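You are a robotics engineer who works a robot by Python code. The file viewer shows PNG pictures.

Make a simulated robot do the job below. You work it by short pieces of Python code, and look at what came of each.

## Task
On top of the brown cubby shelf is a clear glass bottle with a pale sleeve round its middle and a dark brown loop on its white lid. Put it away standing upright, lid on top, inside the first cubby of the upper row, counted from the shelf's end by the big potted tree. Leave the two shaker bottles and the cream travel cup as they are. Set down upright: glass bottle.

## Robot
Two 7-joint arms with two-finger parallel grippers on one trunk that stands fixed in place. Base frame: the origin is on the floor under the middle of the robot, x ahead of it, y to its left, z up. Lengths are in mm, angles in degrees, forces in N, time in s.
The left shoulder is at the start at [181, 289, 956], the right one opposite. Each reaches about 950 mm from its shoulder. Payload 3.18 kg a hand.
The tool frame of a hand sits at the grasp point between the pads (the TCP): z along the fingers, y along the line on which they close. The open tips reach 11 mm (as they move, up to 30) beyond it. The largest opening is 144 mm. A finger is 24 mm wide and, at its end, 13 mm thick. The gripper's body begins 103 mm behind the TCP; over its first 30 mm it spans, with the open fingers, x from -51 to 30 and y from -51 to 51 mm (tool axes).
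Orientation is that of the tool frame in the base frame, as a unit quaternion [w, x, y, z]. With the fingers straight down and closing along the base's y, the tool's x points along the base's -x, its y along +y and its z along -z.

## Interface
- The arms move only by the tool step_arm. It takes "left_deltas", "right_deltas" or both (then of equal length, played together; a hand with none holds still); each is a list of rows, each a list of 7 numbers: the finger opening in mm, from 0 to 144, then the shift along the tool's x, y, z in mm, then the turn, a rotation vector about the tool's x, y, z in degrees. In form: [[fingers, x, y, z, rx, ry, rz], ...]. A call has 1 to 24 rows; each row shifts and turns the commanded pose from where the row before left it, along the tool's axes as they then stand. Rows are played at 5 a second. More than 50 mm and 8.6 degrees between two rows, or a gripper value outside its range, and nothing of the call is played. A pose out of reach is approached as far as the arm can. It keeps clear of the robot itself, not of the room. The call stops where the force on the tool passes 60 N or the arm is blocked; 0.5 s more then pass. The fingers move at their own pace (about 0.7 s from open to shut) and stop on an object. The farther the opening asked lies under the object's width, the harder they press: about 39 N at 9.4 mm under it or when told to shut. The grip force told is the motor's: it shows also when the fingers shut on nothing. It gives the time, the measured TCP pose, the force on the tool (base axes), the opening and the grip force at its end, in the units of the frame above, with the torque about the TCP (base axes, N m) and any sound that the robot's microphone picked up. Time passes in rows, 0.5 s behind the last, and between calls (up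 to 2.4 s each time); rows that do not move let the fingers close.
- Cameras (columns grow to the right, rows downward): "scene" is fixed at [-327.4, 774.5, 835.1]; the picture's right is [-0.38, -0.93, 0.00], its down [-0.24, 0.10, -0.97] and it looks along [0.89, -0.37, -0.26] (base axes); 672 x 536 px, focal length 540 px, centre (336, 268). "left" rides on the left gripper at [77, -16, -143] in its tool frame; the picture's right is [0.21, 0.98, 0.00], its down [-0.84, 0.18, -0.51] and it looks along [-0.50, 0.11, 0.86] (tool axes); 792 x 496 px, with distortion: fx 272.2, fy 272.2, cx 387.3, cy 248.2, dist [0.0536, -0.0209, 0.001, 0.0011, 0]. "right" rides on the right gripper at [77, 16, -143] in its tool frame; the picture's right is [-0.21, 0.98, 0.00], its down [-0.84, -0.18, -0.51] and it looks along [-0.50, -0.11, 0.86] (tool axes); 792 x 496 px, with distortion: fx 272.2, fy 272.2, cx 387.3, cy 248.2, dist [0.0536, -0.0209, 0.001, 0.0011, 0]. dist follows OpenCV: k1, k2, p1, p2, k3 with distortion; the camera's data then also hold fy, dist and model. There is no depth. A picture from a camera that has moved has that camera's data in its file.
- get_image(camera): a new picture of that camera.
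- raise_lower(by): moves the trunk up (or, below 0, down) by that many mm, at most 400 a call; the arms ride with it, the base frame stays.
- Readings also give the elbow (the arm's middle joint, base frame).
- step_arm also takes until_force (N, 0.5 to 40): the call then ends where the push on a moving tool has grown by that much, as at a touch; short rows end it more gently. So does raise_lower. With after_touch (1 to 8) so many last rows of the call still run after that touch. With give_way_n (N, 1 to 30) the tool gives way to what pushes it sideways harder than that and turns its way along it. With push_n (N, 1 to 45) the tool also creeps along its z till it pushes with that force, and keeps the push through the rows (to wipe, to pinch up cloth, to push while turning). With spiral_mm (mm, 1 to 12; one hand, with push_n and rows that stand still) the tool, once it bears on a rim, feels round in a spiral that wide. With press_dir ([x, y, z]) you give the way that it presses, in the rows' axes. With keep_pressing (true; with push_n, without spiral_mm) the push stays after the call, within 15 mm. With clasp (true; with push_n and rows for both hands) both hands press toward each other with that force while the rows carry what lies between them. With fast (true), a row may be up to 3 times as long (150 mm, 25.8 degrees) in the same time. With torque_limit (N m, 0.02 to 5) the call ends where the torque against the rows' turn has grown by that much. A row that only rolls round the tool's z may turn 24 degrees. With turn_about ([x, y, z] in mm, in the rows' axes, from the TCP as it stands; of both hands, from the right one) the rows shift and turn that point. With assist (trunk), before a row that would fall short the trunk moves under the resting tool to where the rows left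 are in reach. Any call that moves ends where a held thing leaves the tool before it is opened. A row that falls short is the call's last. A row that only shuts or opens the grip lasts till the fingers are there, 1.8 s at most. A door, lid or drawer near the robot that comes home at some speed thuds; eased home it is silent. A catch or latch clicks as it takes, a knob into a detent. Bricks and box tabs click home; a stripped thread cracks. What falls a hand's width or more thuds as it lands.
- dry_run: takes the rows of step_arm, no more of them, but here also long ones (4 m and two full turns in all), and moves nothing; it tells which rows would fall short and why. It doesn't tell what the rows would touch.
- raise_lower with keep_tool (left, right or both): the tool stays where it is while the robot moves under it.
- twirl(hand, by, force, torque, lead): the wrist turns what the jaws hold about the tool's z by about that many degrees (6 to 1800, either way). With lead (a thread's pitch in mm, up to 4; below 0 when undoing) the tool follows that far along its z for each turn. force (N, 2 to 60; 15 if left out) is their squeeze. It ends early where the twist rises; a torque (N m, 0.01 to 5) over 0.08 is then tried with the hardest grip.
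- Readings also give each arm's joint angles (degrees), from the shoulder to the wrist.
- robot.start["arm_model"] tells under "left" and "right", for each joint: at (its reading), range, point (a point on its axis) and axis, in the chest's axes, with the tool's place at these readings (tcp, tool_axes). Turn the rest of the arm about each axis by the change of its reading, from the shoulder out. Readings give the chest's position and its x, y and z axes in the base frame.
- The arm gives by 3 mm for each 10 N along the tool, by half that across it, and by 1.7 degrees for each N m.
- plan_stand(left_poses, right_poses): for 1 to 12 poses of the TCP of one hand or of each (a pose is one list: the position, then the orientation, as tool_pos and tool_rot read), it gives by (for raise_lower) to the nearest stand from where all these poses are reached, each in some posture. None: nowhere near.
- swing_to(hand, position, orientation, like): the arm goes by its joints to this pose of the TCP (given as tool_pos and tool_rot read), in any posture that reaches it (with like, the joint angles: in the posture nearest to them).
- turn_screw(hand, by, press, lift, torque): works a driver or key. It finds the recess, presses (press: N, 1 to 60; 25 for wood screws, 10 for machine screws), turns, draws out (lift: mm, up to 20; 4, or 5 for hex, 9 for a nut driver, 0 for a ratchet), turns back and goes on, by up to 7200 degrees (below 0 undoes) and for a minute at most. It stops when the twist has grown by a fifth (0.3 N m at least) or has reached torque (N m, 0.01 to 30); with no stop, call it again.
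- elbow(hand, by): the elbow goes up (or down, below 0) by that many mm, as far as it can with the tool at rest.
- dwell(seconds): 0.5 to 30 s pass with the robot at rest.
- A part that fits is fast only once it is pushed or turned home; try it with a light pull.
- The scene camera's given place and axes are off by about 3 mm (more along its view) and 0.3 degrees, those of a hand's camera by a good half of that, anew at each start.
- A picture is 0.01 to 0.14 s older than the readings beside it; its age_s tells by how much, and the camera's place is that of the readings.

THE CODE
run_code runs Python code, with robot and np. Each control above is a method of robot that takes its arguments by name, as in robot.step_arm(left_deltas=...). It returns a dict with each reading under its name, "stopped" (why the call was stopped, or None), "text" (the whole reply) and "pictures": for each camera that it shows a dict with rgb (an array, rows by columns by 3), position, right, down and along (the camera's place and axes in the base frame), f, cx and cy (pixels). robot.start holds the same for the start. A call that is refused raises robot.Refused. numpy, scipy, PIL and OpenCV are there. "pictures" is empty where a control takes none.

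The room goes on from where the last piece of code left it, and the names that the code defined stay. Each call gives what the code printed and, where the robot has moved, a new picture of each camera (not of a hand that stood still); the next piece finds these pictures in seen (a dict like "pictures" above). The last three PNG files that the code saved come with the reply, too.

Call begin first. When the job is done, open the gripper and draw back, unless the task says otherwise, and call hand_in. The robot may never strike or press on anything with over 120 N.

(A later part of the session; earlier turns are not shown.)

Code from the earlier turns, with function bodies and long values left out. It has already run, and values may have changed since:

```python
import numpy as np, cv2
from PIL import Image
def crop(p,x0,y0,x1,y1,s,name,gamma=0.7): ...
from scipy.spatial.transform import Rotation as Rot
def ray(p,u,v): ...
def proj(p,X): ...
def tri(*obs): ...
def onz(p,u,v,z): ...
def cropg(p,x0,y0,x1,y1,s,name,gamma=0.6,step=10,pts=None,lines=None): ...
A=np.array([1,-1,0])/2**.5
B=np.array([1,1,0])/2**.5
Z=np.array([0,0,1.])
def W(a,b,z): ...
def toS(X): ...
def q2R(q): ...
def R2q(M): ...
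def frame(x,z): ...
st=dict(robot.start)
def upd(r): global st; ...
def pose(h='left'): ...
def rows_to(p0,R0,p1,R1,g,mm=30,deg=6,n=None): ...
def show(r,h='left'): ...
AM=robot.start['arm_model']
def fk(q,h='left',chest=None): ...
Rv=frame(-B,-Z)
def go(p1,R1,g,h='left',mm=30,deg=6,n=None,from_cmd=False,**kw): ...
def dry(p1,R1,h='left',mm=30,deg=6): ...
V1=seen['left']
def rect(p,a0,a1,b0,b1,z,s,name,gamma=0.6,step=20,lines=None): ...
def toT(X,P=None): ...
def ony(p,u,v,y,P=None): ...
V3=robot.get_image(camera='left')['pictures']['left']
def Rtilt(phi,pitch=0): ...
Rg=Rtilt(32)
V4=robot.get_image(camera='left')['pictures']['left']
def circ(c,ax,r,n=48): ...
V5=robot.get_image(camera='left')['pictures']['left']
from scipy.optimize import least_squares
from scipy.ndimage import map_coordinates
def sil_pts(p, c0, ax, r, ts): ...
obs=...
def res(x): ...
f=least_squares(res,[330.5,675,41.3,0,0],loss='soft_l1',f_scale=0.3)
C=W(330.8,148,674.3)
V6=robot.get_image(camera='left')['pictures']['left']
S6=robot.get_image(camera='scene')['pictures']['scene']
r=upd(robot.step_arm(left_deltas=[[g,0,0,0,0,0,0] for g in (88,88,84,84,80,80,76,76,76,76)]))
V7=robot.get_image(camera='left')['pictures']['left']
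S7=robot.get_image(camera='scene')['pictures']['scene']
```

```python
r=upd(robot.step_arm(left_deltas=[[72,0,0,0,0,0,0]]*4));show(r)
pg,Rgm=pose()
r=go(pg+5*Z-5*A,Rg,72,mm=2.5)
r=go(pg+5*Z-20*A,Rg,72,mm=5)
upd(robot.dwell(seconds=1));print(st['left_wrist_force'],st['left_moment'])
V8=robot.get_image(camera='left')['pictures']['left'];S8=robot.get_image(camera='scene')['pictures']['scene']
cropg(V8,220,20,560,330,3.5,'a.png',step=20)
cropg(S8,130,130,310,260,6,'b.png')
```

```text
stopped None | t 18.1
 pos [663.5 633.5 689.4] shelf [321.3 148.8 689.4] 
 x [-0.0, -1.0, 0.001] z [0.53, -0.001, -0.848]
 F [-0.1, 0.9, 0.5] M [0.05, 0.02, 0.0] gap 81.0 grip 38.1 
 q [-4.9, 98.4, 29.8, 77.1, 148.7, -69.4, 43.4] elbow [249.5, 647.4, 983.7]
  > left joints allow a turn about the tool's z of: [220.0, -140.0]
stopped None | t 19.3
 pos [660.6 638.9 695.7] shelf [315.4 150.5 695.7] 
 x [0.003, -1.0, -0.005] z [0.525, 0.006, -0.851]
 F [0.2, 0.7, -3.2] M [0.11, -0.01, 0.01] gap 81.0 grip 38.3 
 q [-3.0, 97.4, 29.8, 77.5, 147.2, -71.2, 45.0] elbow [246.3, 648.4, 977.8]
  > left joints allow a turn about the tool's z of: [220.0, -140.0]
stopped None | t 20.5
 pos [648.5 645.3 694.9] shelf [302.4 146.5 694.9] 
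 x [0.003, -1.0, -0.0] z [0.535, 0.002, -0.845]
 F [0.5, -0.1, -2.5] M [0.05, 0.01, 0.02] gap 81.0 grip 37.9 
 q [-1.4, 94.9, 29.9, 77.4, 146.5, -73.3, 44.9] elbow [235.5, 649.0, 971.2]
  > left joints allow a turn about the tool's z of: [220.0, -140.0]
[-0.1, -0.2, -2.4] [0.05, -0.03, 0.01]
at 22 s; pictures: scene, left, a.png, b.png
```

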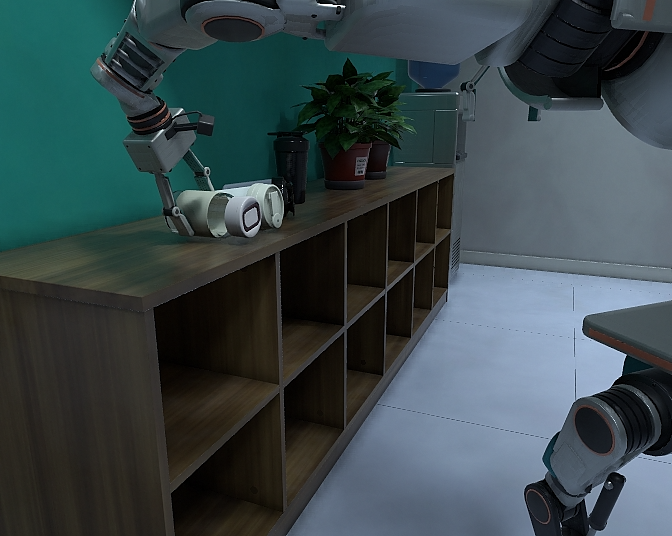

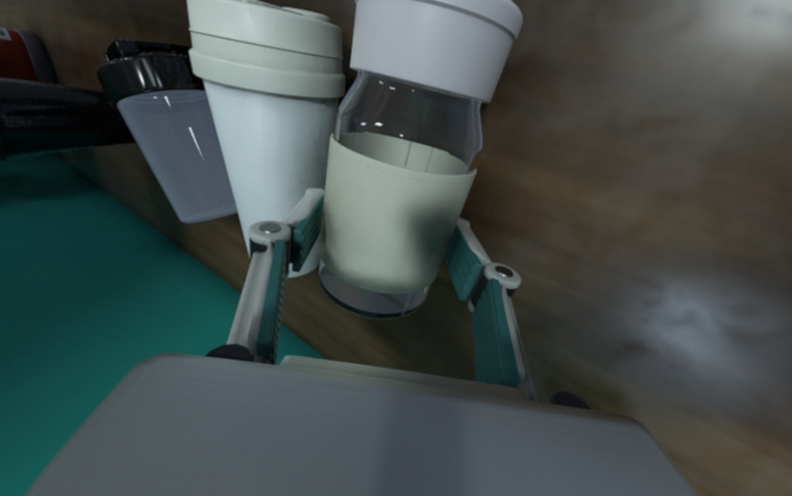

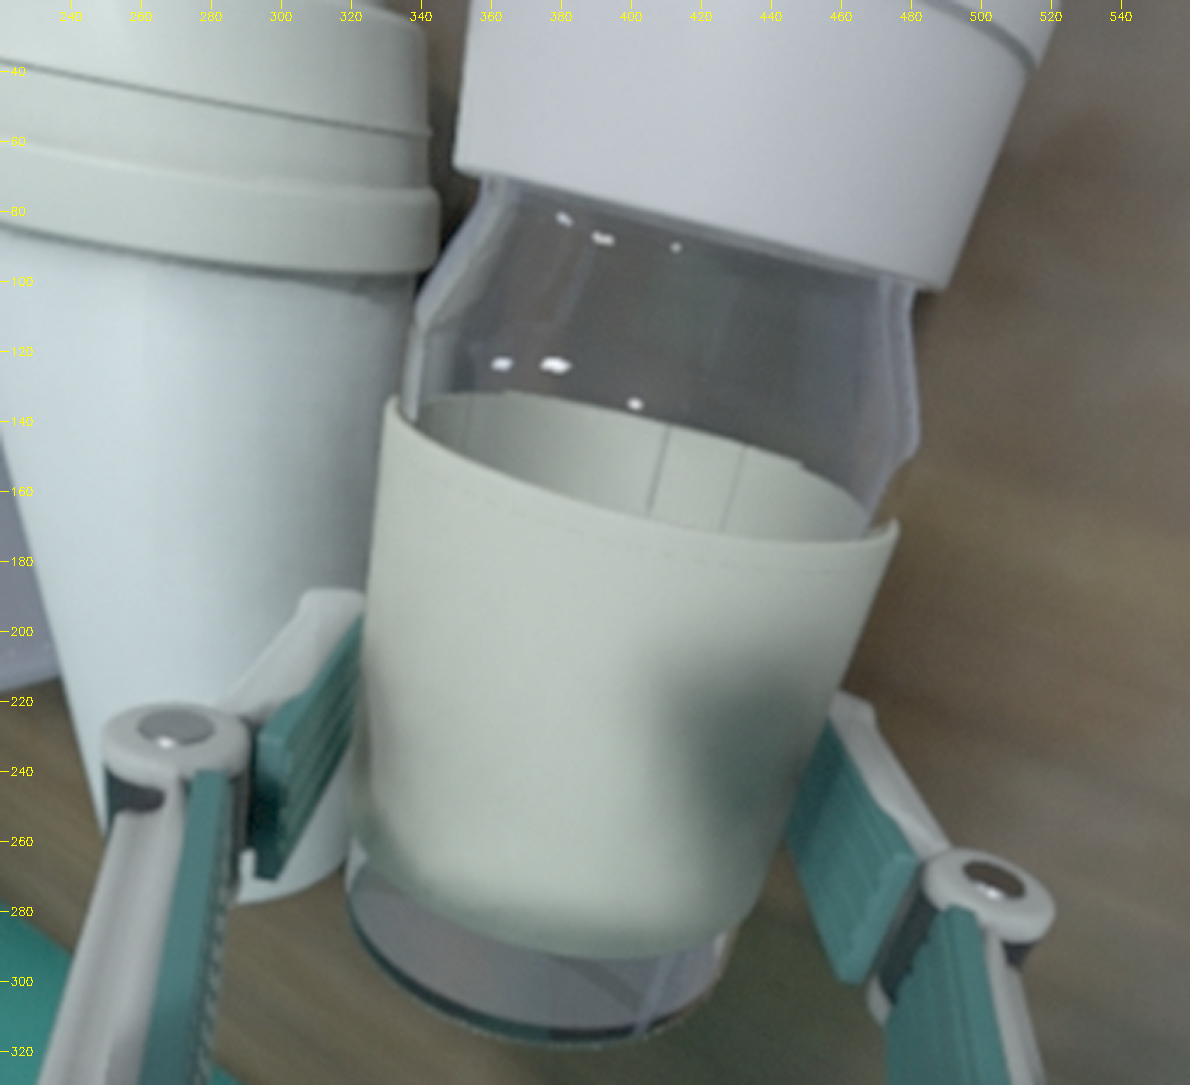

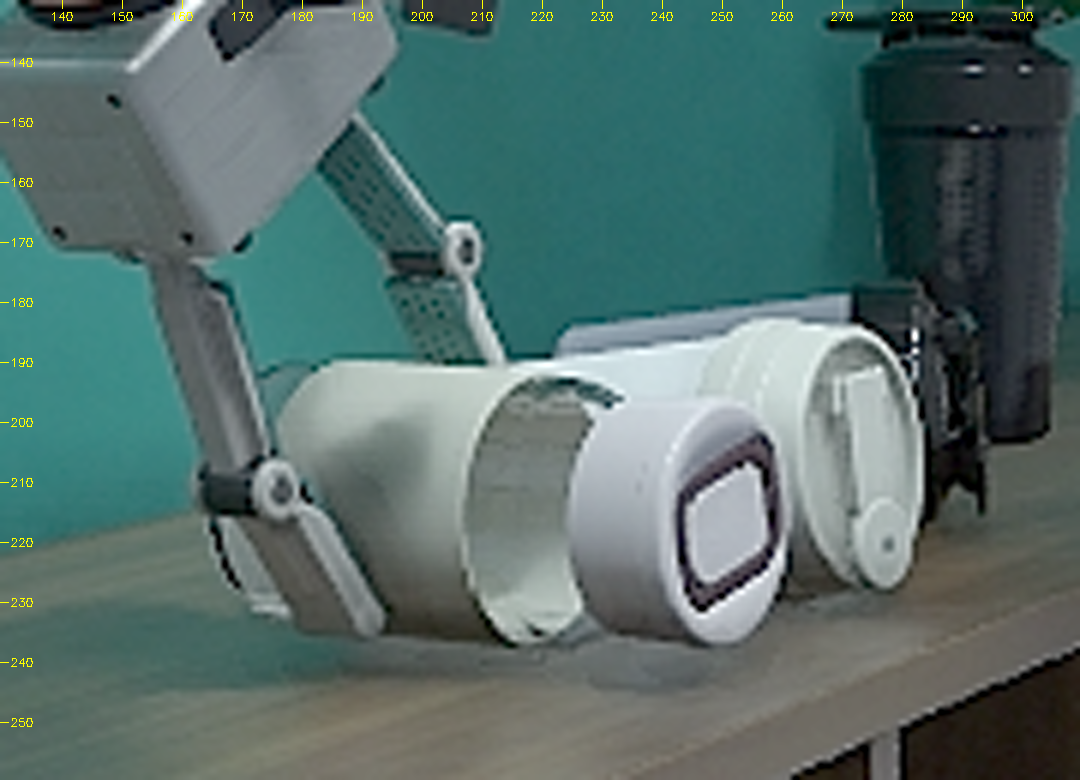

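```python
Cb=W(270,148,680)
r=go(Cb-Rg[:,2]*18,Rg,72,mm=8)
for ph,a in ((16,240),(0,210)):
    Rt=Rtilt(ph);r=go(W(a,148,680)-Rt[:,2]*18,Rt,72,mm=8,deg=3)
def Rplace(th,yaw=0):
    t=np.radians(th);y=np.radians(yaw);d=B*np.cos(y)+A*np.sin(y)
    return frame(Z,d*np.cos(t)-Z*np.sin(t))
for th in (0,10,20):
    ps=[list(map(float,W(175,b,z)))+R2q(Rplace(th)) for b,z in ((-120,460),(0,455),(110,435))]
    print(th,robot.plan_stand(left_poses=ps)['text'])
```

```text
stopped None | t 23.4
 pos [621.7 676.  695.2] shelf [261.7 149.3 695.2] 
 x [0.002, -1.0, 0.0] z [0.527, 0.001, -0.85]
 F [-0.1, 0.3, -3.5] M [0.09, -0.05, 0.0] gap 81.0 grip 37.9 
 q [1.4, 90.4, 30.7, 74.9, 144.8, -80.3, 45.0] elbow [215.5, 650.9, 953.3]
  > left joints allow a turn about the tool's z of: [210.0, -120.0]
stopped None | t 25.0
 pos [601.6 694.5 698.1] shelf [234.4 148.1 698.1] 
 x [-0.002, -1.0, -0.001] z [0.279, 0.0, -0.96]
 F [-1.1, -0.2, -2.4] M [0.04, -0.03, 0.01] gap 81.0 grip 37.5 
 q [3.3, 94.2, 29.8, 77.1, 134.9, -89.0, 57.6] elbow [227.6, 649.9, 972.4]
  > left joints allow a turn about the tool's z of: [230.0, -140.0]
stopped None | t 26.7
 pos [582.4 712.3 697.8] shelf [208.2 147.1 697.8] 
 x [-0.001, -1.0, -0.002] z [-0.004, 0.002, -1.0]
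 F [0.1, 0.3, -3.0] M [0.04, -0.05, -0.03] gap 81.0 grip 37.8 
 q [2.4, 101.3, 26.6, 78.4, 130.1, -95.6, 67.3] elbow [257.1, 642.7, 1002.2]
  > left joints allow a turn about the tool's z of: [240.0, -130.0]
0 by: 0.0
10 by: 0.0
20 by: 0.0
at 27 s; pictures: scene, left
```

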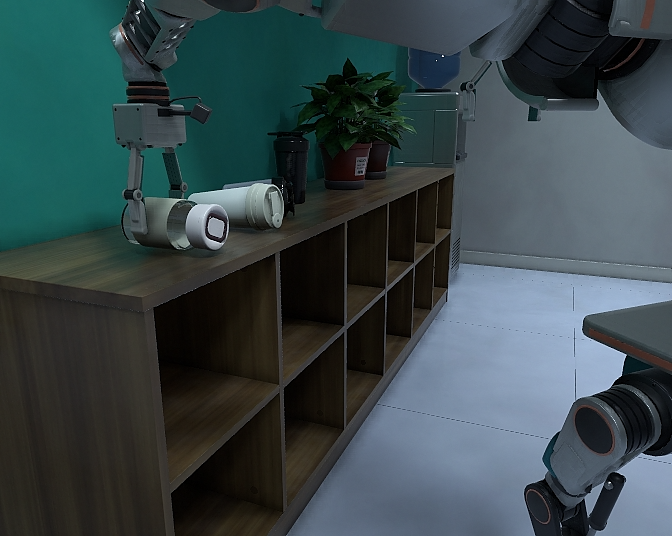

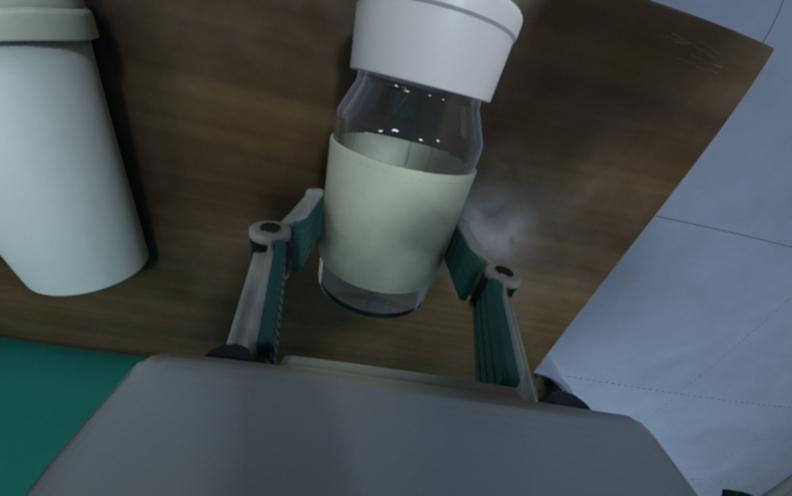

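```python
def dry_path(wps,h='left',g=72):
    p0,R0=pose(h);rows=[];idx=[]
    for p1,R1 in wps:
        rr=rows_to(p0,R0,p1,R1,g,mm=400,deg=50);rows+=rr;idx.append(len(rows));p0,R0=p1,R1
    t=robot.dry_run(**{h+'_deltas':rows})['text'];print(idx,t)
def Rz(d): return Rot.from_euler('z',d,degrees=True).as_matrix()
def ik(p,Rm,q0,w=None):
    rg=np.array(AM['left']['range'])
    def f(q):
        pp,RR,_=fk(q);return np.r_[(pp-p),300*Rot.from_matrix(RR@Rm.T).as_rotvec(),0.02*(q-q0)]
    s=least_squares(f,np.clip(q0,rg[:,0]+1.1,rg[:,1]-1.1),bounds=(rg[:,0]+1,rg[:,1]-1));return s.x,np.linalg.norm(s.fun[:6])
for th in (5,15):
    for sg in (1,):
        wps=[(W(210,135,676),Rtilt(0,th)),(W(210,100,830),Rtilt(0,0)),(W(210,100,830),Rv@Rz(90*sg)),(W(210,100,830),Rv@Rz(179.9*sg)),
         (W(190,0,830),Rplace(45)),(W(175,-110,760),Rplace(th)),(W(175,-110,455),Rplace(th)),(W(175,110,450),Rplace(th))]
        dry_path(wps)
        q=np.array(st['left_joint angles']);p0,R0=pose()
        for p1,R1 in wps:
            rv=Rot.from_matrix(R0.T@R1).as_rotvec()
            for s in np.linspace(0,1,11)[1:]:
                q,e=ik(p0+(p1-p0)*s,R0@Rot.from_rotvec(rv*s).as_matrix(),q)
            pts=fk(q)[2];print(q,round(e,1),'elbow',toS(pts[3]),'wrist',toS(pts[5]));p0,R0=p1,R1
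```

```text
[1, 2, 4, 6, 7, 8, 9, 10] left hand would fall short: row 7, 8, 9, 10 (row 7: joint 4 at its end (1 is at the shoulder); short by 4.0 mm and 2.0 degrees; another posture of the arm reaches the last pose; with assist the robot looks for a place from which the rows are in reach)
[  6.4  93.9  26.5  87.4 118.3 -94.   72.9] 0.0 elbow [   0.5 -147.7  970.2] wrist [209.9 113.1 926.1]
[  22.    96.    32.6   87.1  142.7 -130.9   92.9] 0.0 elbow [   0.2 -150.8  997.5] wrist [ 209.9  100.  1081. ]
[  14.6   95.1   41.4   87.1  143.  -133.1    4.5] 0.0 elbow [   1.1 -149.2  991. ] wrist [ 209.9  100.  1081. ]
[   8.5   94.5   48.3   87.1  143.2 -134.5  -84.4] 0.0 elbow [   1.7 -148.2  987. ] wrist [ 210.  100. 1081.]
[  21.    54.9   58.1  143.   109.7 -150.3  -70.1] 13.7 elbow [ -30.7 -248.5  772. ] wrist [ 187.5 -162.  1014.5]
[  -4.7  -21.6   42.   143.     9.2   -3.  -171. ] 69.5 elbow [ 142.8 -679.9  695.1] wrist [ 150.3 -342.7  697.8]
[  -4.4   -1.8   15.7  102.9 -108.5  -42.   -29.7] 0.0 elbow [  58.9 -605.9  676.7] wrist [ 175.  -360.1  476.9]
[  20.9   13.1   24.3   82.5 -100.5  -26.6  -41.1] 0.0 elbow [  91.4 -434.4  614.1] wrist [ 175.  -140.1  471.9]
[1, 2, 4, 6, 7, 8, 9, 10] left hand would fall short: row 7, 8, 9, 10 (row 7: joint 4 at its end (1 is at the shoulder); short by 4.0 mm and 2.0 degrees; another posture of the arm reaches the last pose; with assist the robot looks for a place from which the rows are in reach)
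[  9.8  83.4  31.   97.9 102.4 -97.   79.9] 0.0 elbow [ -25.3 -171.8  918.3] wrist [209.9  70.  918.5]
[  16.4   95.2   39.3   87.1  142.9 -132.6   94.2] 0.0 elbow [   0.9 -149.5  992.3] wrist [ 209.9  100.  1081. ]
[  10.    94.7   46.6   87.1  143.1 -134.2    5.3] 0.0 elbow [   1.6 -148.4  987.9] wrist [ 209.9  100.  1081. ]
[   4.5   94.3   52.8   87.1  143.3 -135.3  -83.8] 0.0 elbow [   2.1 -147.7  984.8] wrist [ 210.  100. 1081.]
[  17.5   56.1   60.   143.   107.4 -146.   -71.9] 13.7 elbow [ -40.  -252.   782.1] wrist [ 187.5 -162.  1014.5]
[  -6.9  -15.6   45.1  143.    22.2  -13.6 -171. ] 99.8 elbow [ 102.5 -665.8  698.1] wrist [ 125.3 -329.5  711.8]
[ -5.   -8.5  22.4 111.8 -94.9 -22.7 -56.1] 0.0 elbow [  85.2 -634.8  681.5] wrist [ 175.  -352.5  520. ]
[ 18.5  14.6  25.1  90.9 -54.5 -22.8 -86.4] 0.0 elbow [  75.3 -436.9  620.8] wrist [ 175.  -132.5  515. ]
at 27 s; pictures: scene
```

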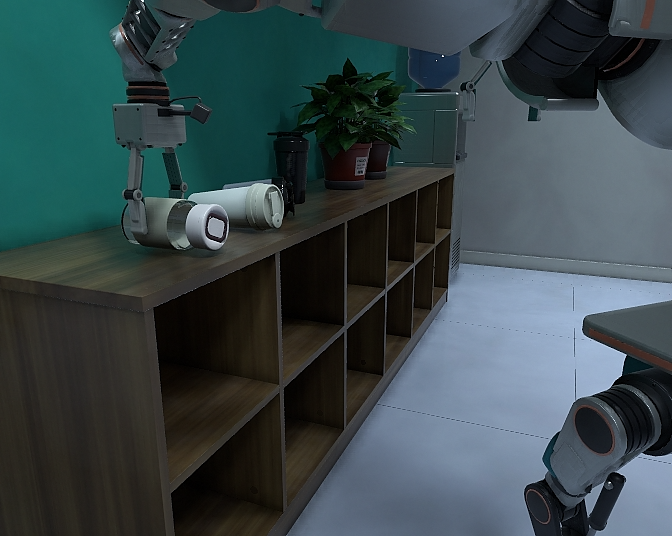

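```python
p,_=pose()
r=go(W(209,147,690),Rv,72,mm=1,until_force=3)
upd(robot.dwell(seconds=1));print(st['left_wrist_force'],st['left_moment'],toS(pose()[0]))
```

```text
stopped stopped in row 7 (left hand): the force on the tool changed by as much as was asked; the commanded pose now lies on the row's line, as far along as the tool got | t 28.5
 pos [583.  711.2 694.8] shelf [209.4 146.8 694.8] 
 x [-0.001, -1.0, -0.002] z [-0.004, 0.002, -1.0]
 F [-0.1, 0.2, -2.4] M [0.12, -0.06, -0.02] gap 81.0 grip 37.3 
 q [1.9, 101.4, 26.4, 78.3, 130.0, -94.8, 66.9] elbow [257.2, 642.2, 999.8]
  > left joints allow a turn about the tool's z of: [240.0, -130.0]
  > stopped in row 7 (left hand): the force on the tool changed by as much as was asked; the commanded pose now lies on the row's line, as far along as the tool got
[0.7, 0.1, -3.0] [0.04, -0.08, 0.01] [209.5 147.  694.8]
at 30 s; pictures: scene, left
```

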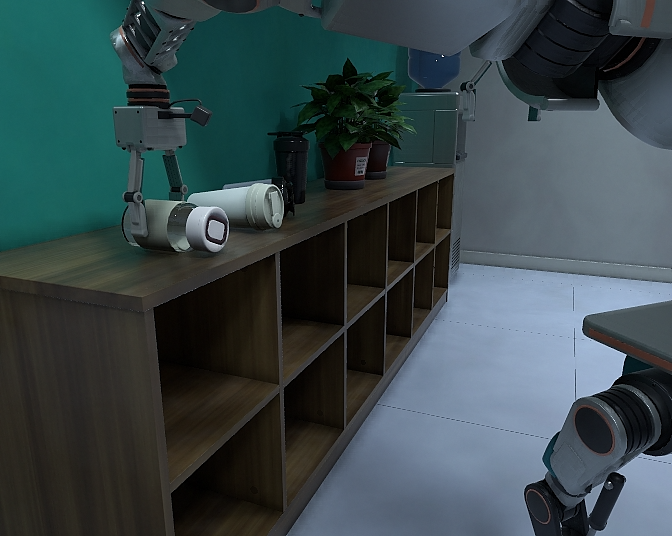

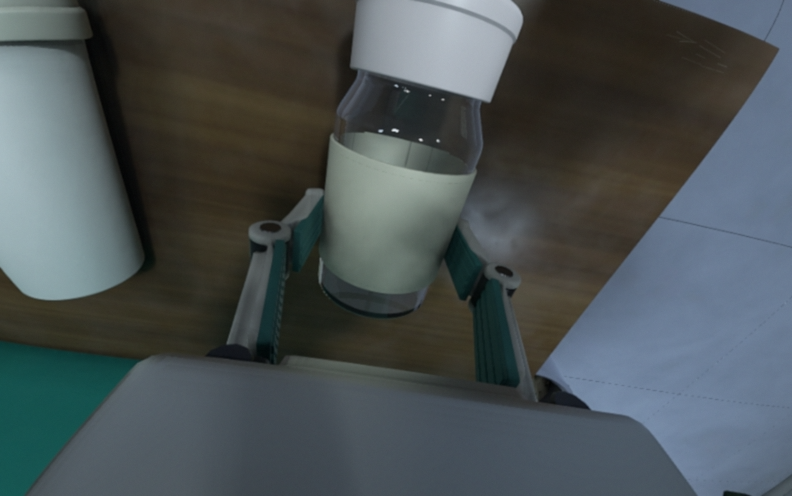

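```python
for i in range(5):
    upd(robot.step_arm(left_deltas=[[72,0,0,1,0,0,0]]+[[72,0,0,0,0,0,0]]*4))
    print(toS(pose()[0]),st['left_wrist_force'],st['left_moment'])
    if st['left_wrist_force'][2]>-0.5: break
```

```text
[209.5 147.  694.8] [-0.5, -0.7, -0.3] [0.08, -0.07, -0.02]
at 31 s; pictures: scene
```

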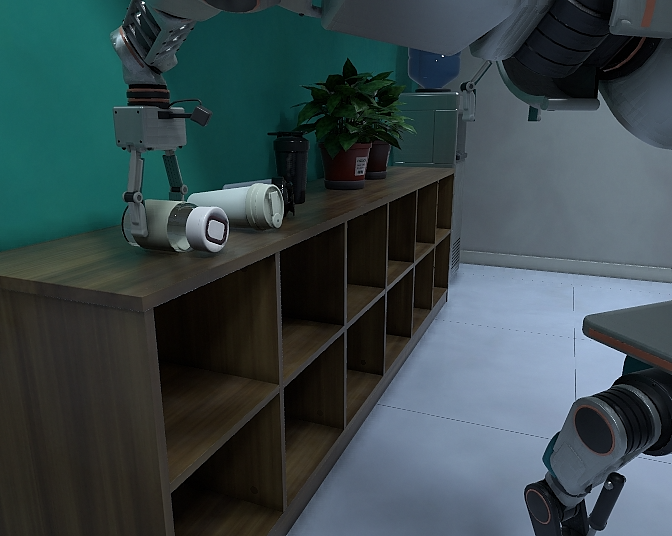

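```python
r=upd(robot.step_arm(left_deltas=[[g,0,0,0,0,0,0] for g in (78,78,82,82,86,86,92,92,92,92)]));show(r)
upd(robot.dwell(seconds=1.5))
V9=robot.get_image(camera='left')['pictures']['left'];S9=robot.get_image(camera='scene')['pictures']['scene']
cropg(V9,220,20,560,330,3.5,'a.png',step=20)
cropg(S9,100,150,300,280,5,'b.png')
```

```text
stopped None | t 33.2
 pos [584.1 712.4 691.5] shelf [209.4 148.4 691.5] 
 x [-0.001, -1.0, 0.004] z [-0.002, -0.004, -1.0]
 F [-0.2, 0.5, -0.1] M [0.01, 0.0, 0.02] gap 91.6 grip 0.7 
 q [1.4, 101.7, 26.4, 77.8, 130.5, -94.5, 66.3] elbow [260.4, 643.3, 1004.5]
  > left joints allow a turn about the tool's z of: [240.0, -130.0]
at 35 s; pictures: scene, left, a.png, b.png
```

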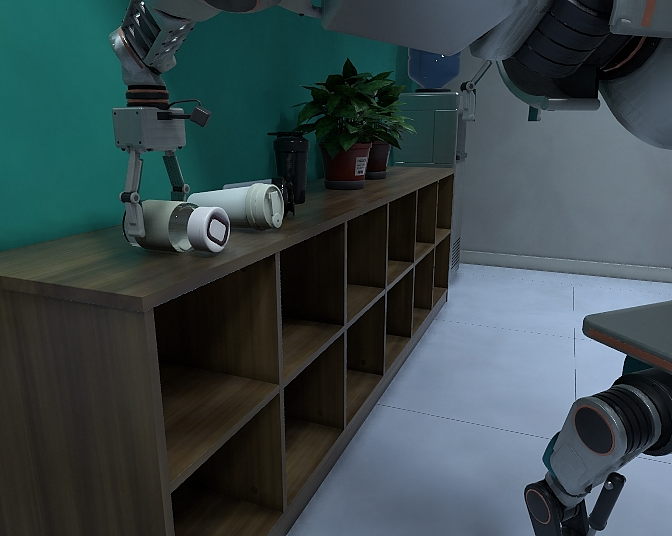

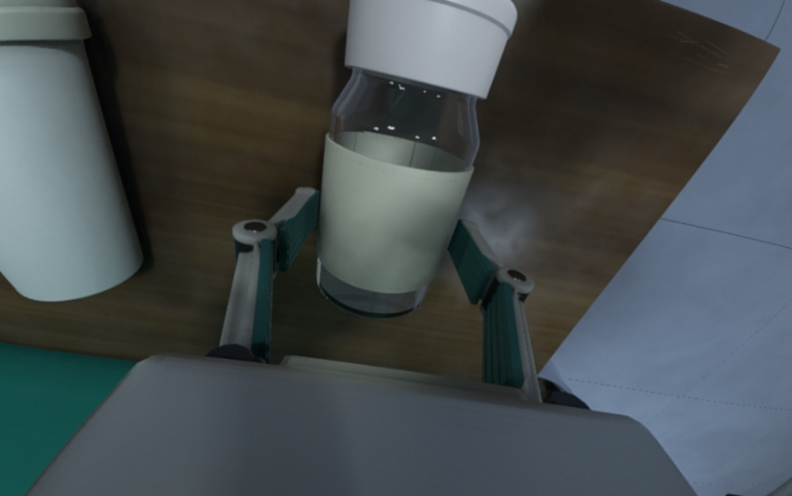

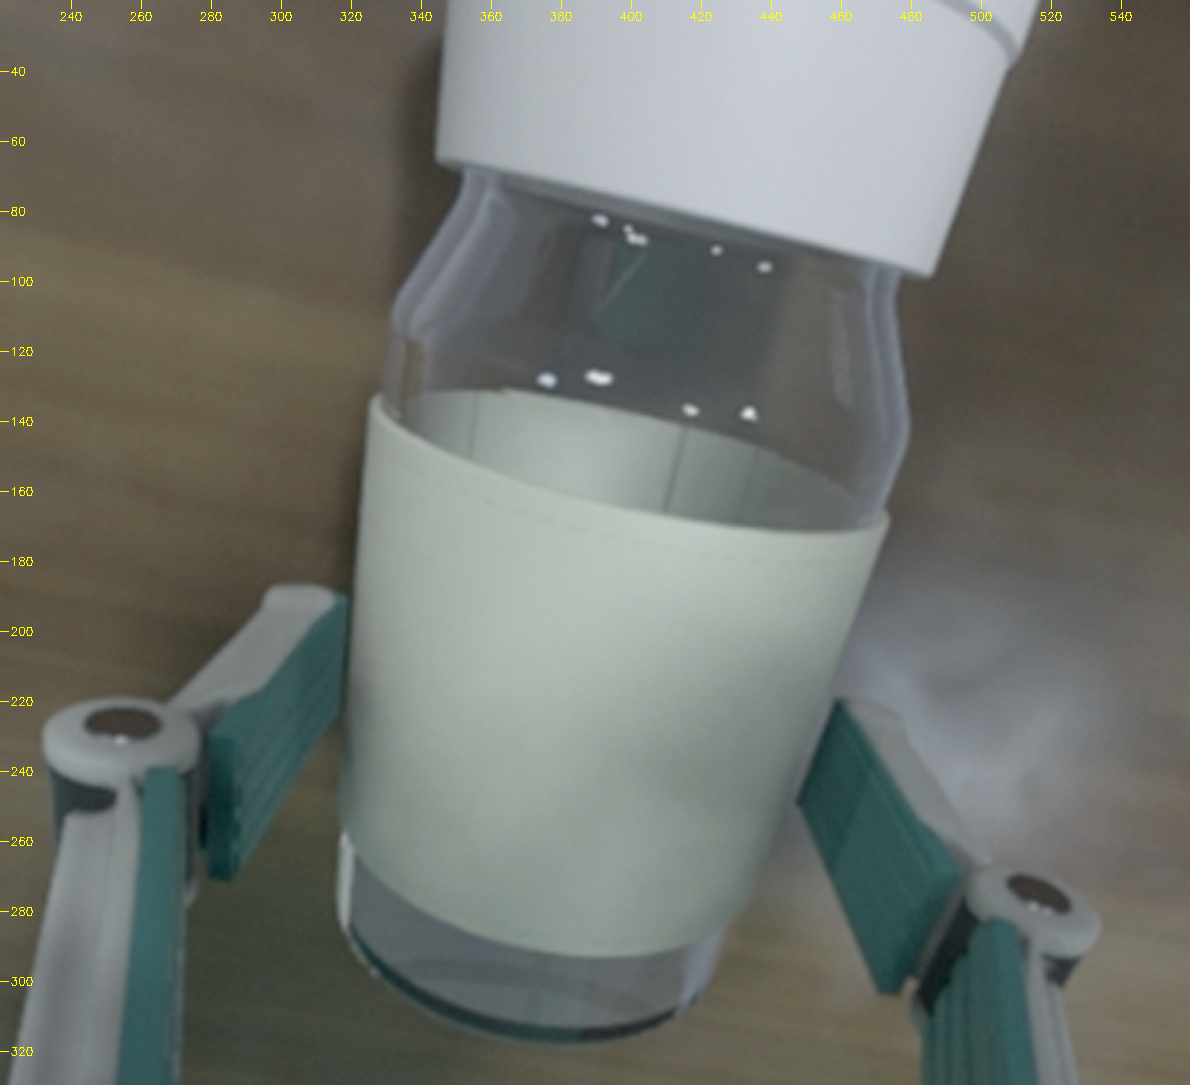

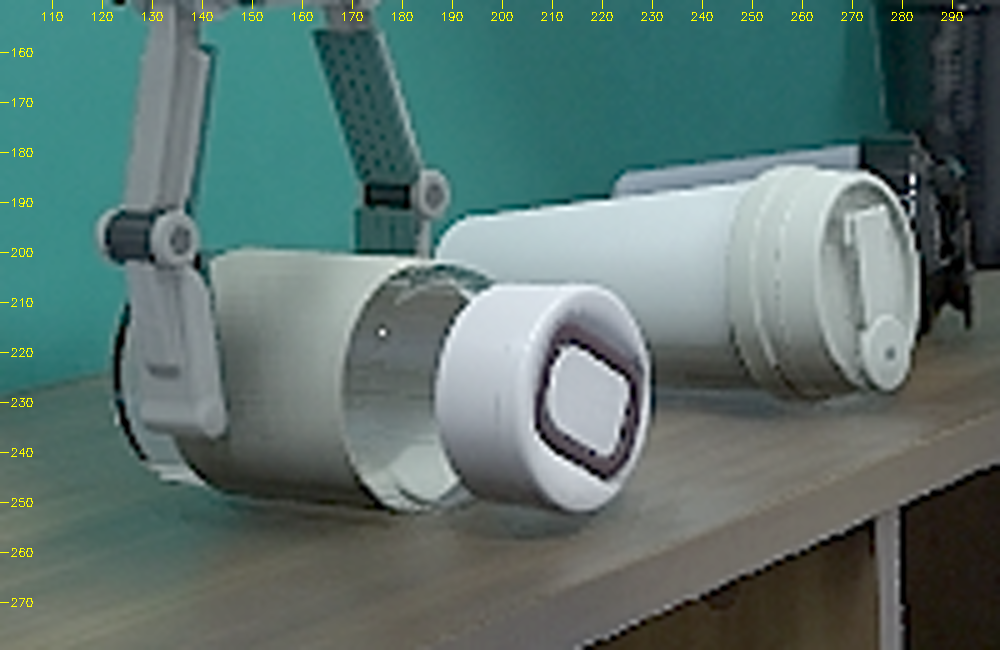

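```python
def fit_lying(p,c0,ts,zfix=674.1):
    ob=sil_pts(p,W(c0,0,zfix),B,41.3,ts)
    def res(x):
        c=W(x[0],135,x[1]);ax=B+x[2]*A;ax/=np.linalg.norm(ax);o_=[]
        for p_,u,v,g,s in ob:
            o,d=ray(p_,u,v);n=np.cross(d,ax);n/=np.linalg.norm(n);o_.append(abs((o-c)@n)-41.2)
        return np.array(o_)
    f=least_squares(res,[c0,zfix,0],loss='soft_l1',f_scale=0.3);print(f.x.round(3).tolist(),res(f.x));return f.x
x=fit_lying(V9,212,range(104,165,6))
ac=x[0]-0.3
r=go(W(ac,147,690),Rv,98,mm=2)
R15=Rtilt(0,15)
r=go(W(ac,128,676),R15,98,mm=4,deg=2,until_force=4)
upd(robot.dwell(seconds=1))
V10=robot.get_image(camera='left')['pictures']['left'];S10=robot.get_image(camera='scene')['pictures']['scene']
x=fit_lying(V10,ac,range(104,165,6))
cropg(S10,100,120,300,280,5,'b.png')
```

```text
[212.073, 673.89, -0.015] [-0.  -0.  -0.   0.1 -0.3  0.2 -0.1  0.1  1.4  0.1  1.3 -0.   1.2  0.
  1.2 -0.1 -0.5 -0.9 -3.2 -1.8 -3.4  0.3]
stopped None | t 35.5
 pos [583.6 710.  692. ] shelf [210.7 146.4 692. ] 
 x [-0.001, -1.0, 0.004] z [-0.002, -0.004, -1.0]
 F [-0.3, -0.1, 0.4] M [0.02, -0.01, 0.01] gap 97.5 grip 0.5 
 q [1.4, 101.7, 26.3, 78.2, 130.3, -94.2, 66.6] elbow [260.4, 643.3, 1004.5]
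  > left joints allow a turn about the tool's z of: [240.0, -130.0]
stopped None | t 37.6
 pos [572.3 695.3 675.1] shelf [213.1 128.  675.1] 
 x [-0.002, -0.965, -0.261] z [0.003, 0.261, -0.965]
 F [0.3, -0.1, -0.1] M [0.0, -0.01, 0.0] gap 97.5 grip 0.0 
 q [11.6, 81.7, 30.6, 99.7, 102.0, -99.2, 81.3] elbow [185.9, 650.8, 908.5]
  > left joints allow a turn about the tool's z of: [250.0, -90.0]
[212.3, 675.087, -0.008] [ 0.1  0.   0.2  0.1  0.1  0.  -0.2 -0.  -0.4 -0.1 -2.5 -0.1 -0.1 -3.5
  0.1  0.1  0.   0.2  0.1 -0.   0.2  0.2]
at 39 s; pictures: scene, left, b.png
```

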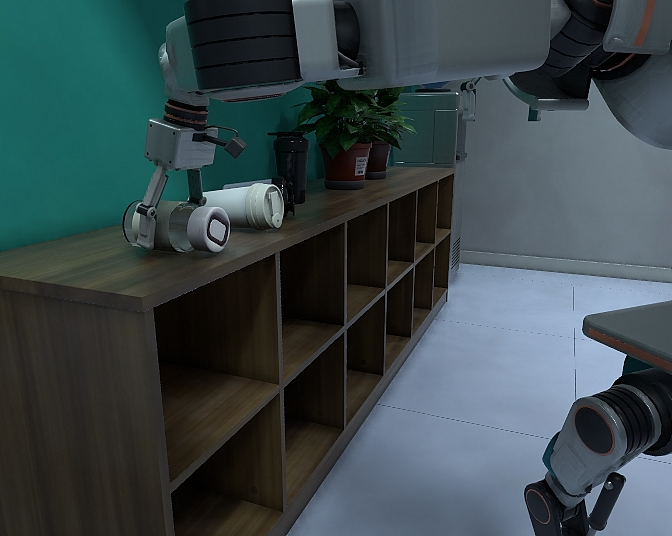

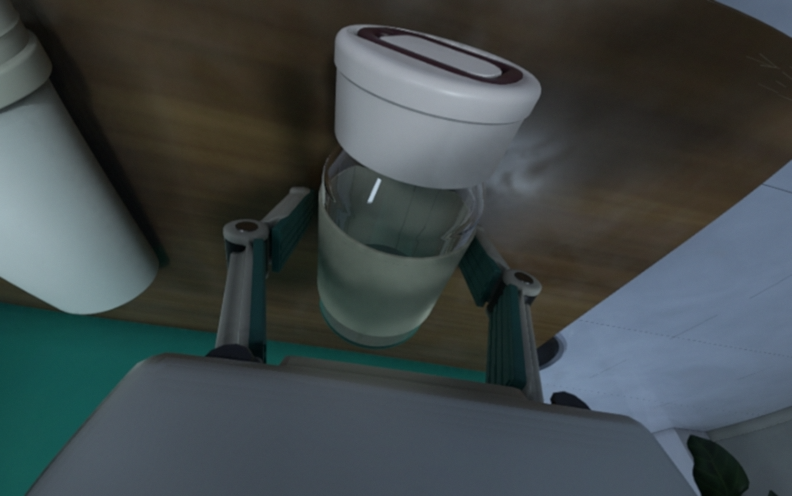

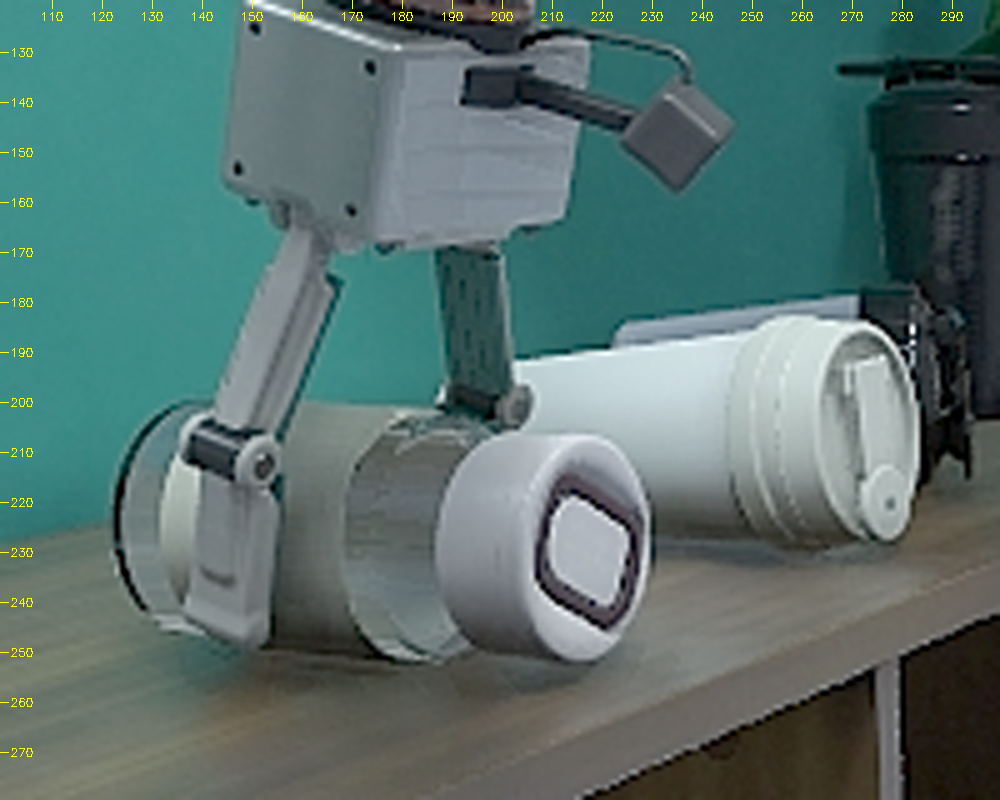

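```python
r=upd(robot.step_arm(left_deltas=[[g,0,0,0,0,0,0] for g in (92,88,84,84,80,76,70,70,70,70)]));show(r)
Pg=pose()
V11=robot.get_image(camera='left')['pictures']['left']
pg,Rgm=Pg
axT=Rgm.T@(-B); botT=toT(W(toS(pg)[0],196,674.2));print('axis in tool',axT.round(3).tolist(),'bottom in tool',botT)
r=go(pg+60*Z,Rgm,70,mm=10)
upd(robot.dwell(seconds=1));print(st['left_wrist_force'],st['left_moment'])
V12=robot.get_image(camera='left')['pictures']['left']
Image.fromarray(np.hstack([V11['rgb'][0:380,220:580],V12['rgb'][0:380,220:580]])).resize((1440,760)).save('a.png')
```

```text
stopped None | t 41.6
 pos [572.2 695.4 675.1] shelf [213.  128.  675.1] 
 x [-0.005, -0.965, -0.261] z [0.003, 0.261, -0.965]
 F [0.5, 0.2, 0.3] M [-0.02, 0.04, 0.0] gap 80.6 grip 37.2 
 q [11.6, 81.7, 30.7, 99.8, 101.9, -99.2, 81.2] elbow [185.9, 650.8, 908.5]
  > left joints allow a turn about the tool's z of: [250.0, -90.0]
axis in tool [0.965, -0.006, -0.261] bottom in tool [-65.4   0.4  18.6]
stopped None | t 43.3
 pos [572.1 694.7 735.2] shelf [213.4 127.4 735.2] 
 x [-0.005, -0.965, -0.262] z [0.004, 0.262, -0.965]
 F [0.2, -0.7, -3.8] M [0.03, -0.01, 0.01] gap 80.6 grip 37.3 
 q [13.1, 83.0, 37.5, 100.2, 109.6, -110.3, 85.3] elbow [192.0, 653.0, 919.9]
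  > left joints allow a turn about the tool's z of: [260.0, -80.0]
[0.3, 0.3, -2.8] [0.02, -0.05, 0.02]
at 44 s; pictures: scene, left, a.png
```

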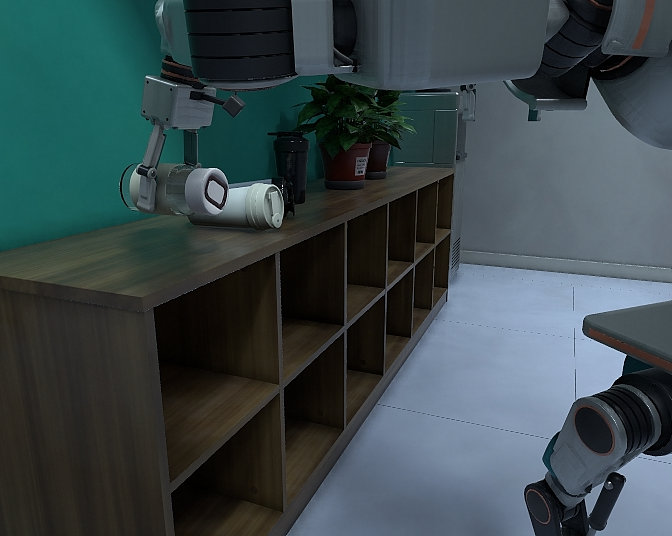

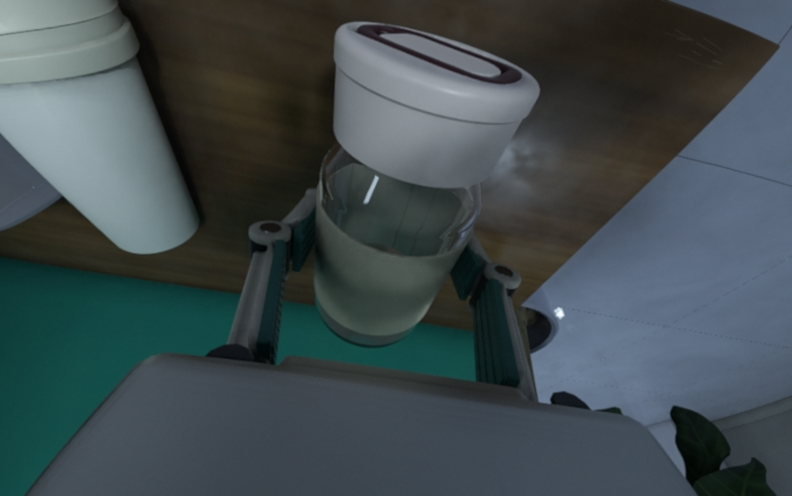

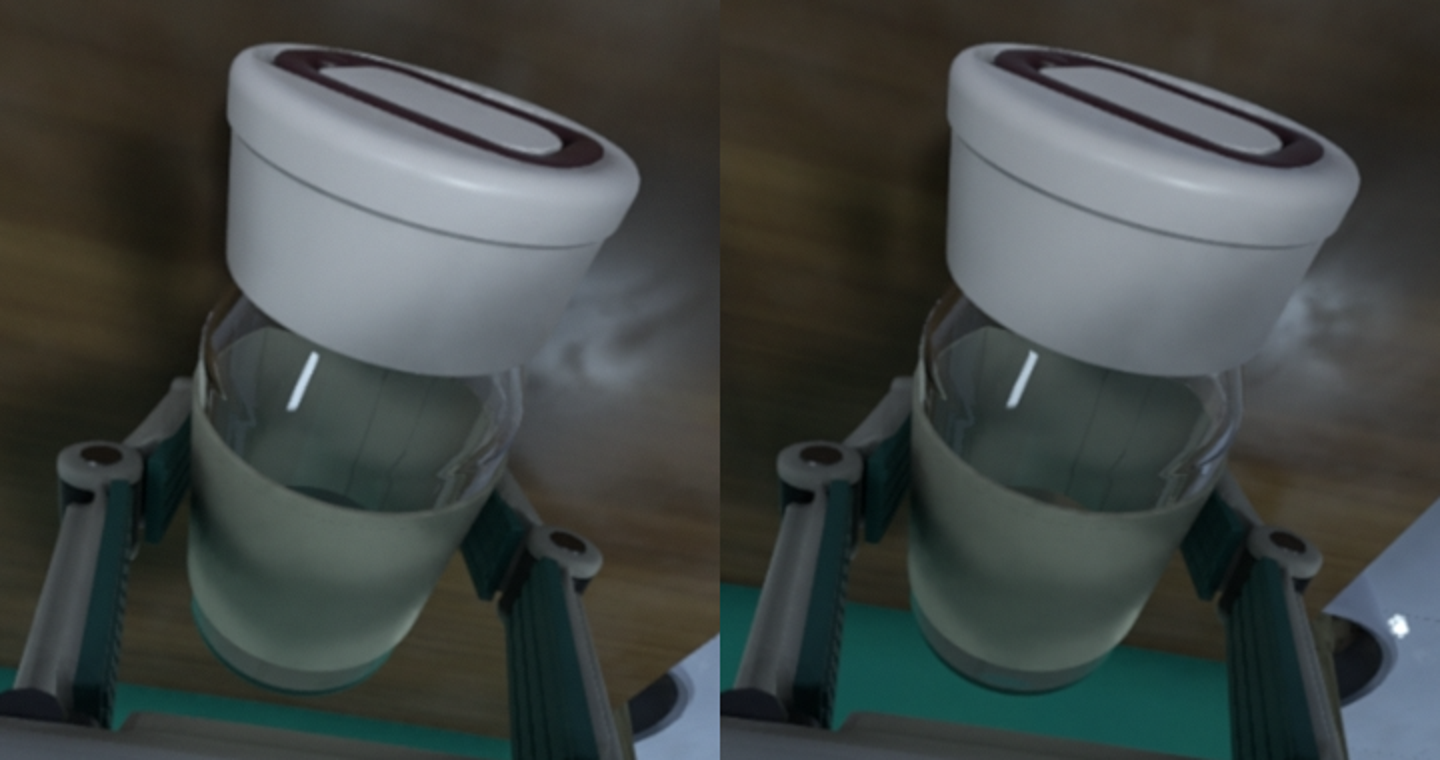

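```python
X,e=tri((V1,697,431),(V3,746,434),(V12,672,406));print('leaf',toS(X),e)
def route(a1,b1,zl):
    Rd=Rv@Rz(179.9)
    return [(W(170,90,780),Rv),(W(170,90,780),Rv@Rz(90)),(W(170,90,780),Rd),(W(a1,b1,760),Rd),(W(a1,b1,zl),Rd),(W((a1+175)/2,-130,(zl+450)/2),Rplace(52)),(W(175,-110,450),Rplace(15)),(W(175,110,445),Rplace(15))]
def sim(wps,n=10):
    q=np.array(st['left_joint angles']);p0,R0=pose()
    for p1,R1 in wps:
        rv=Rot.from_matrix(R0.T@R1).as_rotvec();em=0
        for s in np.linspace(0,1,n+1)[1:]:
            q,e=ik(p0+(p1-p0)*s,R0@Rot.from_rotvec(rv*s).as_matrix(),q);em=max(em,e)
        pts=fk(q)[2];print('  ',q,round(em,1),'elbow',toS(pts[3]),'wrist',toS(pts[5]));p0,R0=p1,R1
for a1,b1,zl in ((40,-150,500),(40,-150,400),(100,-150,450)):
    w=route(a1,b1,zl);print(a1,b1,zl);dry_path(w,g=70);sim(w)
```

```text
leaf [-588.5  624.7  602.7] [2.6, 2.1, 1.0]
40 -150 500
[1, 3, 5, 6, 7, 8, 9, 10] left hand would fall short: row 8 (row 8: the arm would meet the robot's body; short by 55.0 mm and 28.0 degrees; another posture of the arm reaches the last pose; with assist the robot looks for a place from which the rows are in reach)
   [  11.6   84.6   46.6   91.4  137.2 -136.9   94.1] 0.0 elbow [ -23.7 -168.5  933.4] wrist [ 169.9   90.  1031. ]
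   [  22.1   83.4   37.9   91.4  138.  -140.3    6.3] 0.0 elbow [ -21.1 -166.9  924.6] wrist [ 170.   90. 1031.]
   [  40.5   78.8   25.4   91.4  142.8 -153.2  -74.1] 0.0 elbow [  -9.8 -161.5  895.9] wrist [ 170.   90. 1031.]
   [ -24.6   43.4   94.2  131.6  163.  -162.1  -67.9] 0.0 elbow [-125.1 -399.6  855.2] wrist [  40. -150. 1011.]
   [  19.4    9.2   65.1  121.8   99.8 -163.  -111.5] 0.0 elbow [  80.9 -457.8  619. ] wrist [  40. -150.  751.]
   [  11.9  -19.    58.5  132.5   44.3  -75.3 -171. ] 0.0 elbow [ 180.1 -612.2  637.4] wrist [ 107.5 -284.6  672.8]
   [   3.7  -22.    37.8  110.6   -4.3    6.9 -171. ] 5.3 elbow [ 175.2 -652.8  664.6] wrist [ 169.2 -350.4  515.1]
   [  28.8   -0.2   43.2   89.9   -0.7   -7.  -167.5] 0.0 elbow [ 172.8 -459.4  593.2] wrist [ 175.  -132.5  509.9]
40 -150 400
[1, 3, 5, 6, 7, 8, 9, 10] left hand would fall short: row 8 (row 8: the arm would meet the robot's body; short by 66.0 mm and 33.0 degrees; another posture of the arm reaches the last pose; with assist the robot looks for a place from which the rows are in reach)
   [  11.6   84.6   46.6   91.4  137.2 -136.9   94.1] 0.0 elbow [ -23.7 -168.5  933.4] wrist [ 169.9   90.  1031. ]
   [  22.1   83.4   37.9   91.4  138.  -140.3    6.3] 0.0 elbow [ -21.1 -166.9  924.6] wrist [ 170.   90. 1031.]
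   [  40.5   78.8   25.4   91.4  142.8 -153.2  -74.1] 0.0 elbow [  -9.8 -161.5  895.9] wrist [ 170.   90. 1031.]
   [ -24.6   43.4   94.2  131.6  163.  -162.1  -67.9] 0.0 elbow [-125.1 -399.6  855.2] wrist [  40. -150. 1011.]
   [  20.1    4.1   61.   109.5   65.8 -127.4 -144.2] 0.0 elbow [ 106.7 -478.3  610.9] wrist [  40. -150.  651.]
   [   7.6  -16.3   51.8  124.4   38.4  -62.6 -171. ] 0.0 elbow [ 153.6 -618.   645.6] wrist [ 107.5 -284.6  622.8]
   [   3.7  -22.    37.8  110.6   -4.3    6.9 -171. ] 5.3 elbow [ 175.2 -652.8  664.6] wrist [ 169.2 -350.4  515.1]
   [  28.8   -0.2   43.2   89.9   -0.7   -7.  -167.5] 0.0 elbow [ 172.8 -459.4  593.2] wrist [ 175.  -132.5  509.9]
100 -150 450
[1, 3, 5, 6, 7, 8, 9, 10] left hand would fall short: row 9 (row 9: the arm would meet the robot's body; short by 34.0 mm and 29.0 degrees; another posture of the arm reaches the last pose; with assist the robot looks for a place from which the rows are in reach)
   [  11.6   84.6   46.6   91.4  137.2 -136.9   94.1] 0.0 elbow [ -23.7 -168.5  933.4] wrist [ 169.9   90.  1031. ]
   [  22.1   83.4   37.9   91.4  138.  -140.3    6.3] 0.0 elbow [ -21.1 -166.9  924.6] wrist [ 170.   90. 1031.]
   [  40.5   78.8   25.4   91.4  142.8 -153.2  -74.1] 0.0 elbow [  -9.8 -161.5  895.9] wrist [ 170.   90. 1031.]
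   [ -22.1   50.    89.8  136.8  163.  -159.   -57.6] 0.0 elbow [-118.8 -356.4  858.3] wrist [ 100. -150. 1011.]
   [  20.9    4.1   54.9  120.7   77.  -144.1 -123.2] 0.0 elbow [ 113.  -474.2  608.4] wrist [ 100. -150.  701.]
   [   7.9  -17.4   48.4  130.2   34.6  -67.6 -164.9] 0.0 elbow [ 162.  -621.1  645.6] wrist [ 137.5 -284.6  647.8]
   [   3.7  -22.    37.8  110.6   -4.3    6.9 -171. ] 5.3 elbow [ 175.2 -652.8  664.6] wrist [ 169.2 -350.4  515.1]
   [  28.8   -0.2   43.2   89.9   -0.7   -7.  -167.5] 0.0 elbow [ 172.8 -459.4  593.2] wrist [ 175.  -132.5  509.9]
at 44 s; pictures: scene
```

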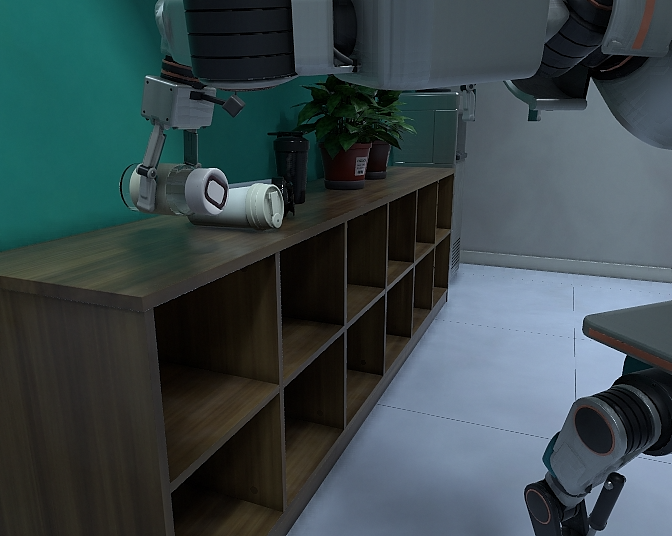

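```python
def ik_el(p,Rm,q0,ea):
    rg=np.array(AM['left']['range'])
    def f(q):
        pp,RR,pts=fk(q);return np.r_[(pp-p),300*Rot.from_matrix(RR@Rm.T).as_rotvec(),0.2*(toS(pts[3])[0]-ea)]
    s=least_squares(f,np.clip(q0,rg[:,0]+1.1,rg[:,1]-1.1),bounds=(rg[:,0]+1,rg[:,1]-1));return s.x,np.linalg.norm(s.fun)
for b,z in ((-130,470),(-60,450),(20,445),(110,435)):
    print('b',b)
    for ea in (80,20,-40):
        for q0 in ([0,20,20,100,120,40,90],[0,20,20,100,-80,-40,-70]):
            q,e=ik_el(W(175,b,z),Rplace(15),np.array(q0,float),ea);pts=fk(q)[2]
            print('  ',ea,q,round(e,1),'elbow',toS(pts[3]))
```

```text
b -130
   80 [ -8.7  -9.8  20.8 115.6  73.3  23.9 111.9] 0.0 elbow [  80.  -652.2  697.9]
   80 [ -8.7  -9.8  20.8 115.6 -94.6 -23.9 -56.1] 0.0 elbow [  80.  -652.2  698. ]
   20 [-12.1   1.8  12.  115.6  79.1  38.8 105. ] 0.0 elbow [  20.  -615.3  710.6]
   20 [-12.1   1.8  12.  115.6 -80.9 -38.8 -55. ] 0.0 elbow [  20.  -615.3  710.6]
   -40 [-13.9  17.3   1.1 115.6  81.7  58.7 100.7] 0.0 elbow [ -40.  -546.6  728.1]
   -40 [-13.9  17.3   1.1 115.6 -66.9 -58.6 -47.9] 0.0 elbow [ -40.  -546.6  728.1]
b -60
   80 [  0.6  -3.4  24.  108.2  86.4  22.2 101.9] 0.0 elbow [  80.  -593.   657.8]
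   80 [  0.6  -3.4  24.1 108.3 -82.3 -22.2 -66.9] 0.0 elbow [  80.  -593.   657.9]
   20 [ -3.5   8.3  14.2 108.2  88.6  37.7 100.6] 0.0 elbow [  20.  -555.1  676.1]
   20 [ -3.5   8.3  14.2 108.3 -72.  -37.7 -60.1] 0.0 elbow [  20.  -555.2  676.1]
   -40 [ -5.9  25.4   1.  108.2  90.2  59.2 100.3] 0.0 elbow [ -40.  -478.8  706. ]
   -40 [ -5.9  25.4   1.  108.3 -58.1 -59.2 -48. ] 0.0 elbow [ -40.  -478.9  706. ]
b 20
   80 [  9.5   4.2  26.2 100.8 101.9  21.5  89.7] 0.0 elbow [  80.  -523.   630.2]
   80 [  9.5   4.2  26.2 100.8 -67.2 -21.4 -79.6] 0.0 elbow [  80.  -523.1  630.2]
   20 [  4.9  16.3  15.2 100.8  99.3  36.9  95.7] 0.0 elbow [  20.  -484.5  655.4]
   20 [  4.9  16.3  15.2 100.8 -61.8 -36.9 -65.4] 0.0 elbow [  20.  -484.5  655.4]
   -40 [  2.4  36.8  -2.6 100.7  99.8  61.3 101.3] 0.0 elbow [ -40.  -393.4  705.8]
   -40 [  2.4  36.8  -2.5 100.8 -47.2 -61.3 -45.7] 0.0 elbow [ -40.  -393.6  705.8]
b 110
   80 [ 19.4  14.5  24.6  87.8 107.3  21.9  89.1] 0.0 elbow [  80.  -433.7  618.6]
   80 [ 19.4  14.5  24.6  87.8 -61.6 -21.9 -79.9] 0.0 elbow [  80.  -433.7  618.6]
   20 [ 14.8  28.4   9.9  87.8 105.1  38.7  99.1] 0.0 elbow [  20.  -388.9  655.1]
   20 [ 14.8  28.4   9.9  87.8 -54.9 -38.7 -61. ] 0.0 elbow [  20.  -388.9  655.1]
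   -40 [ 16.8  51.8 -18.1  87.9 109.1  64.7 109.9] 3.9 elbow [ -21.  -285.4  729.2]
   -40 [ 16.8  51.8 -18.1  87.9 -35.8 -64.7 -35. ] 3.9 elbow [ -21.1 -285.4  729.3]
at 44 s; pictures: none, as the robot has not moved
```

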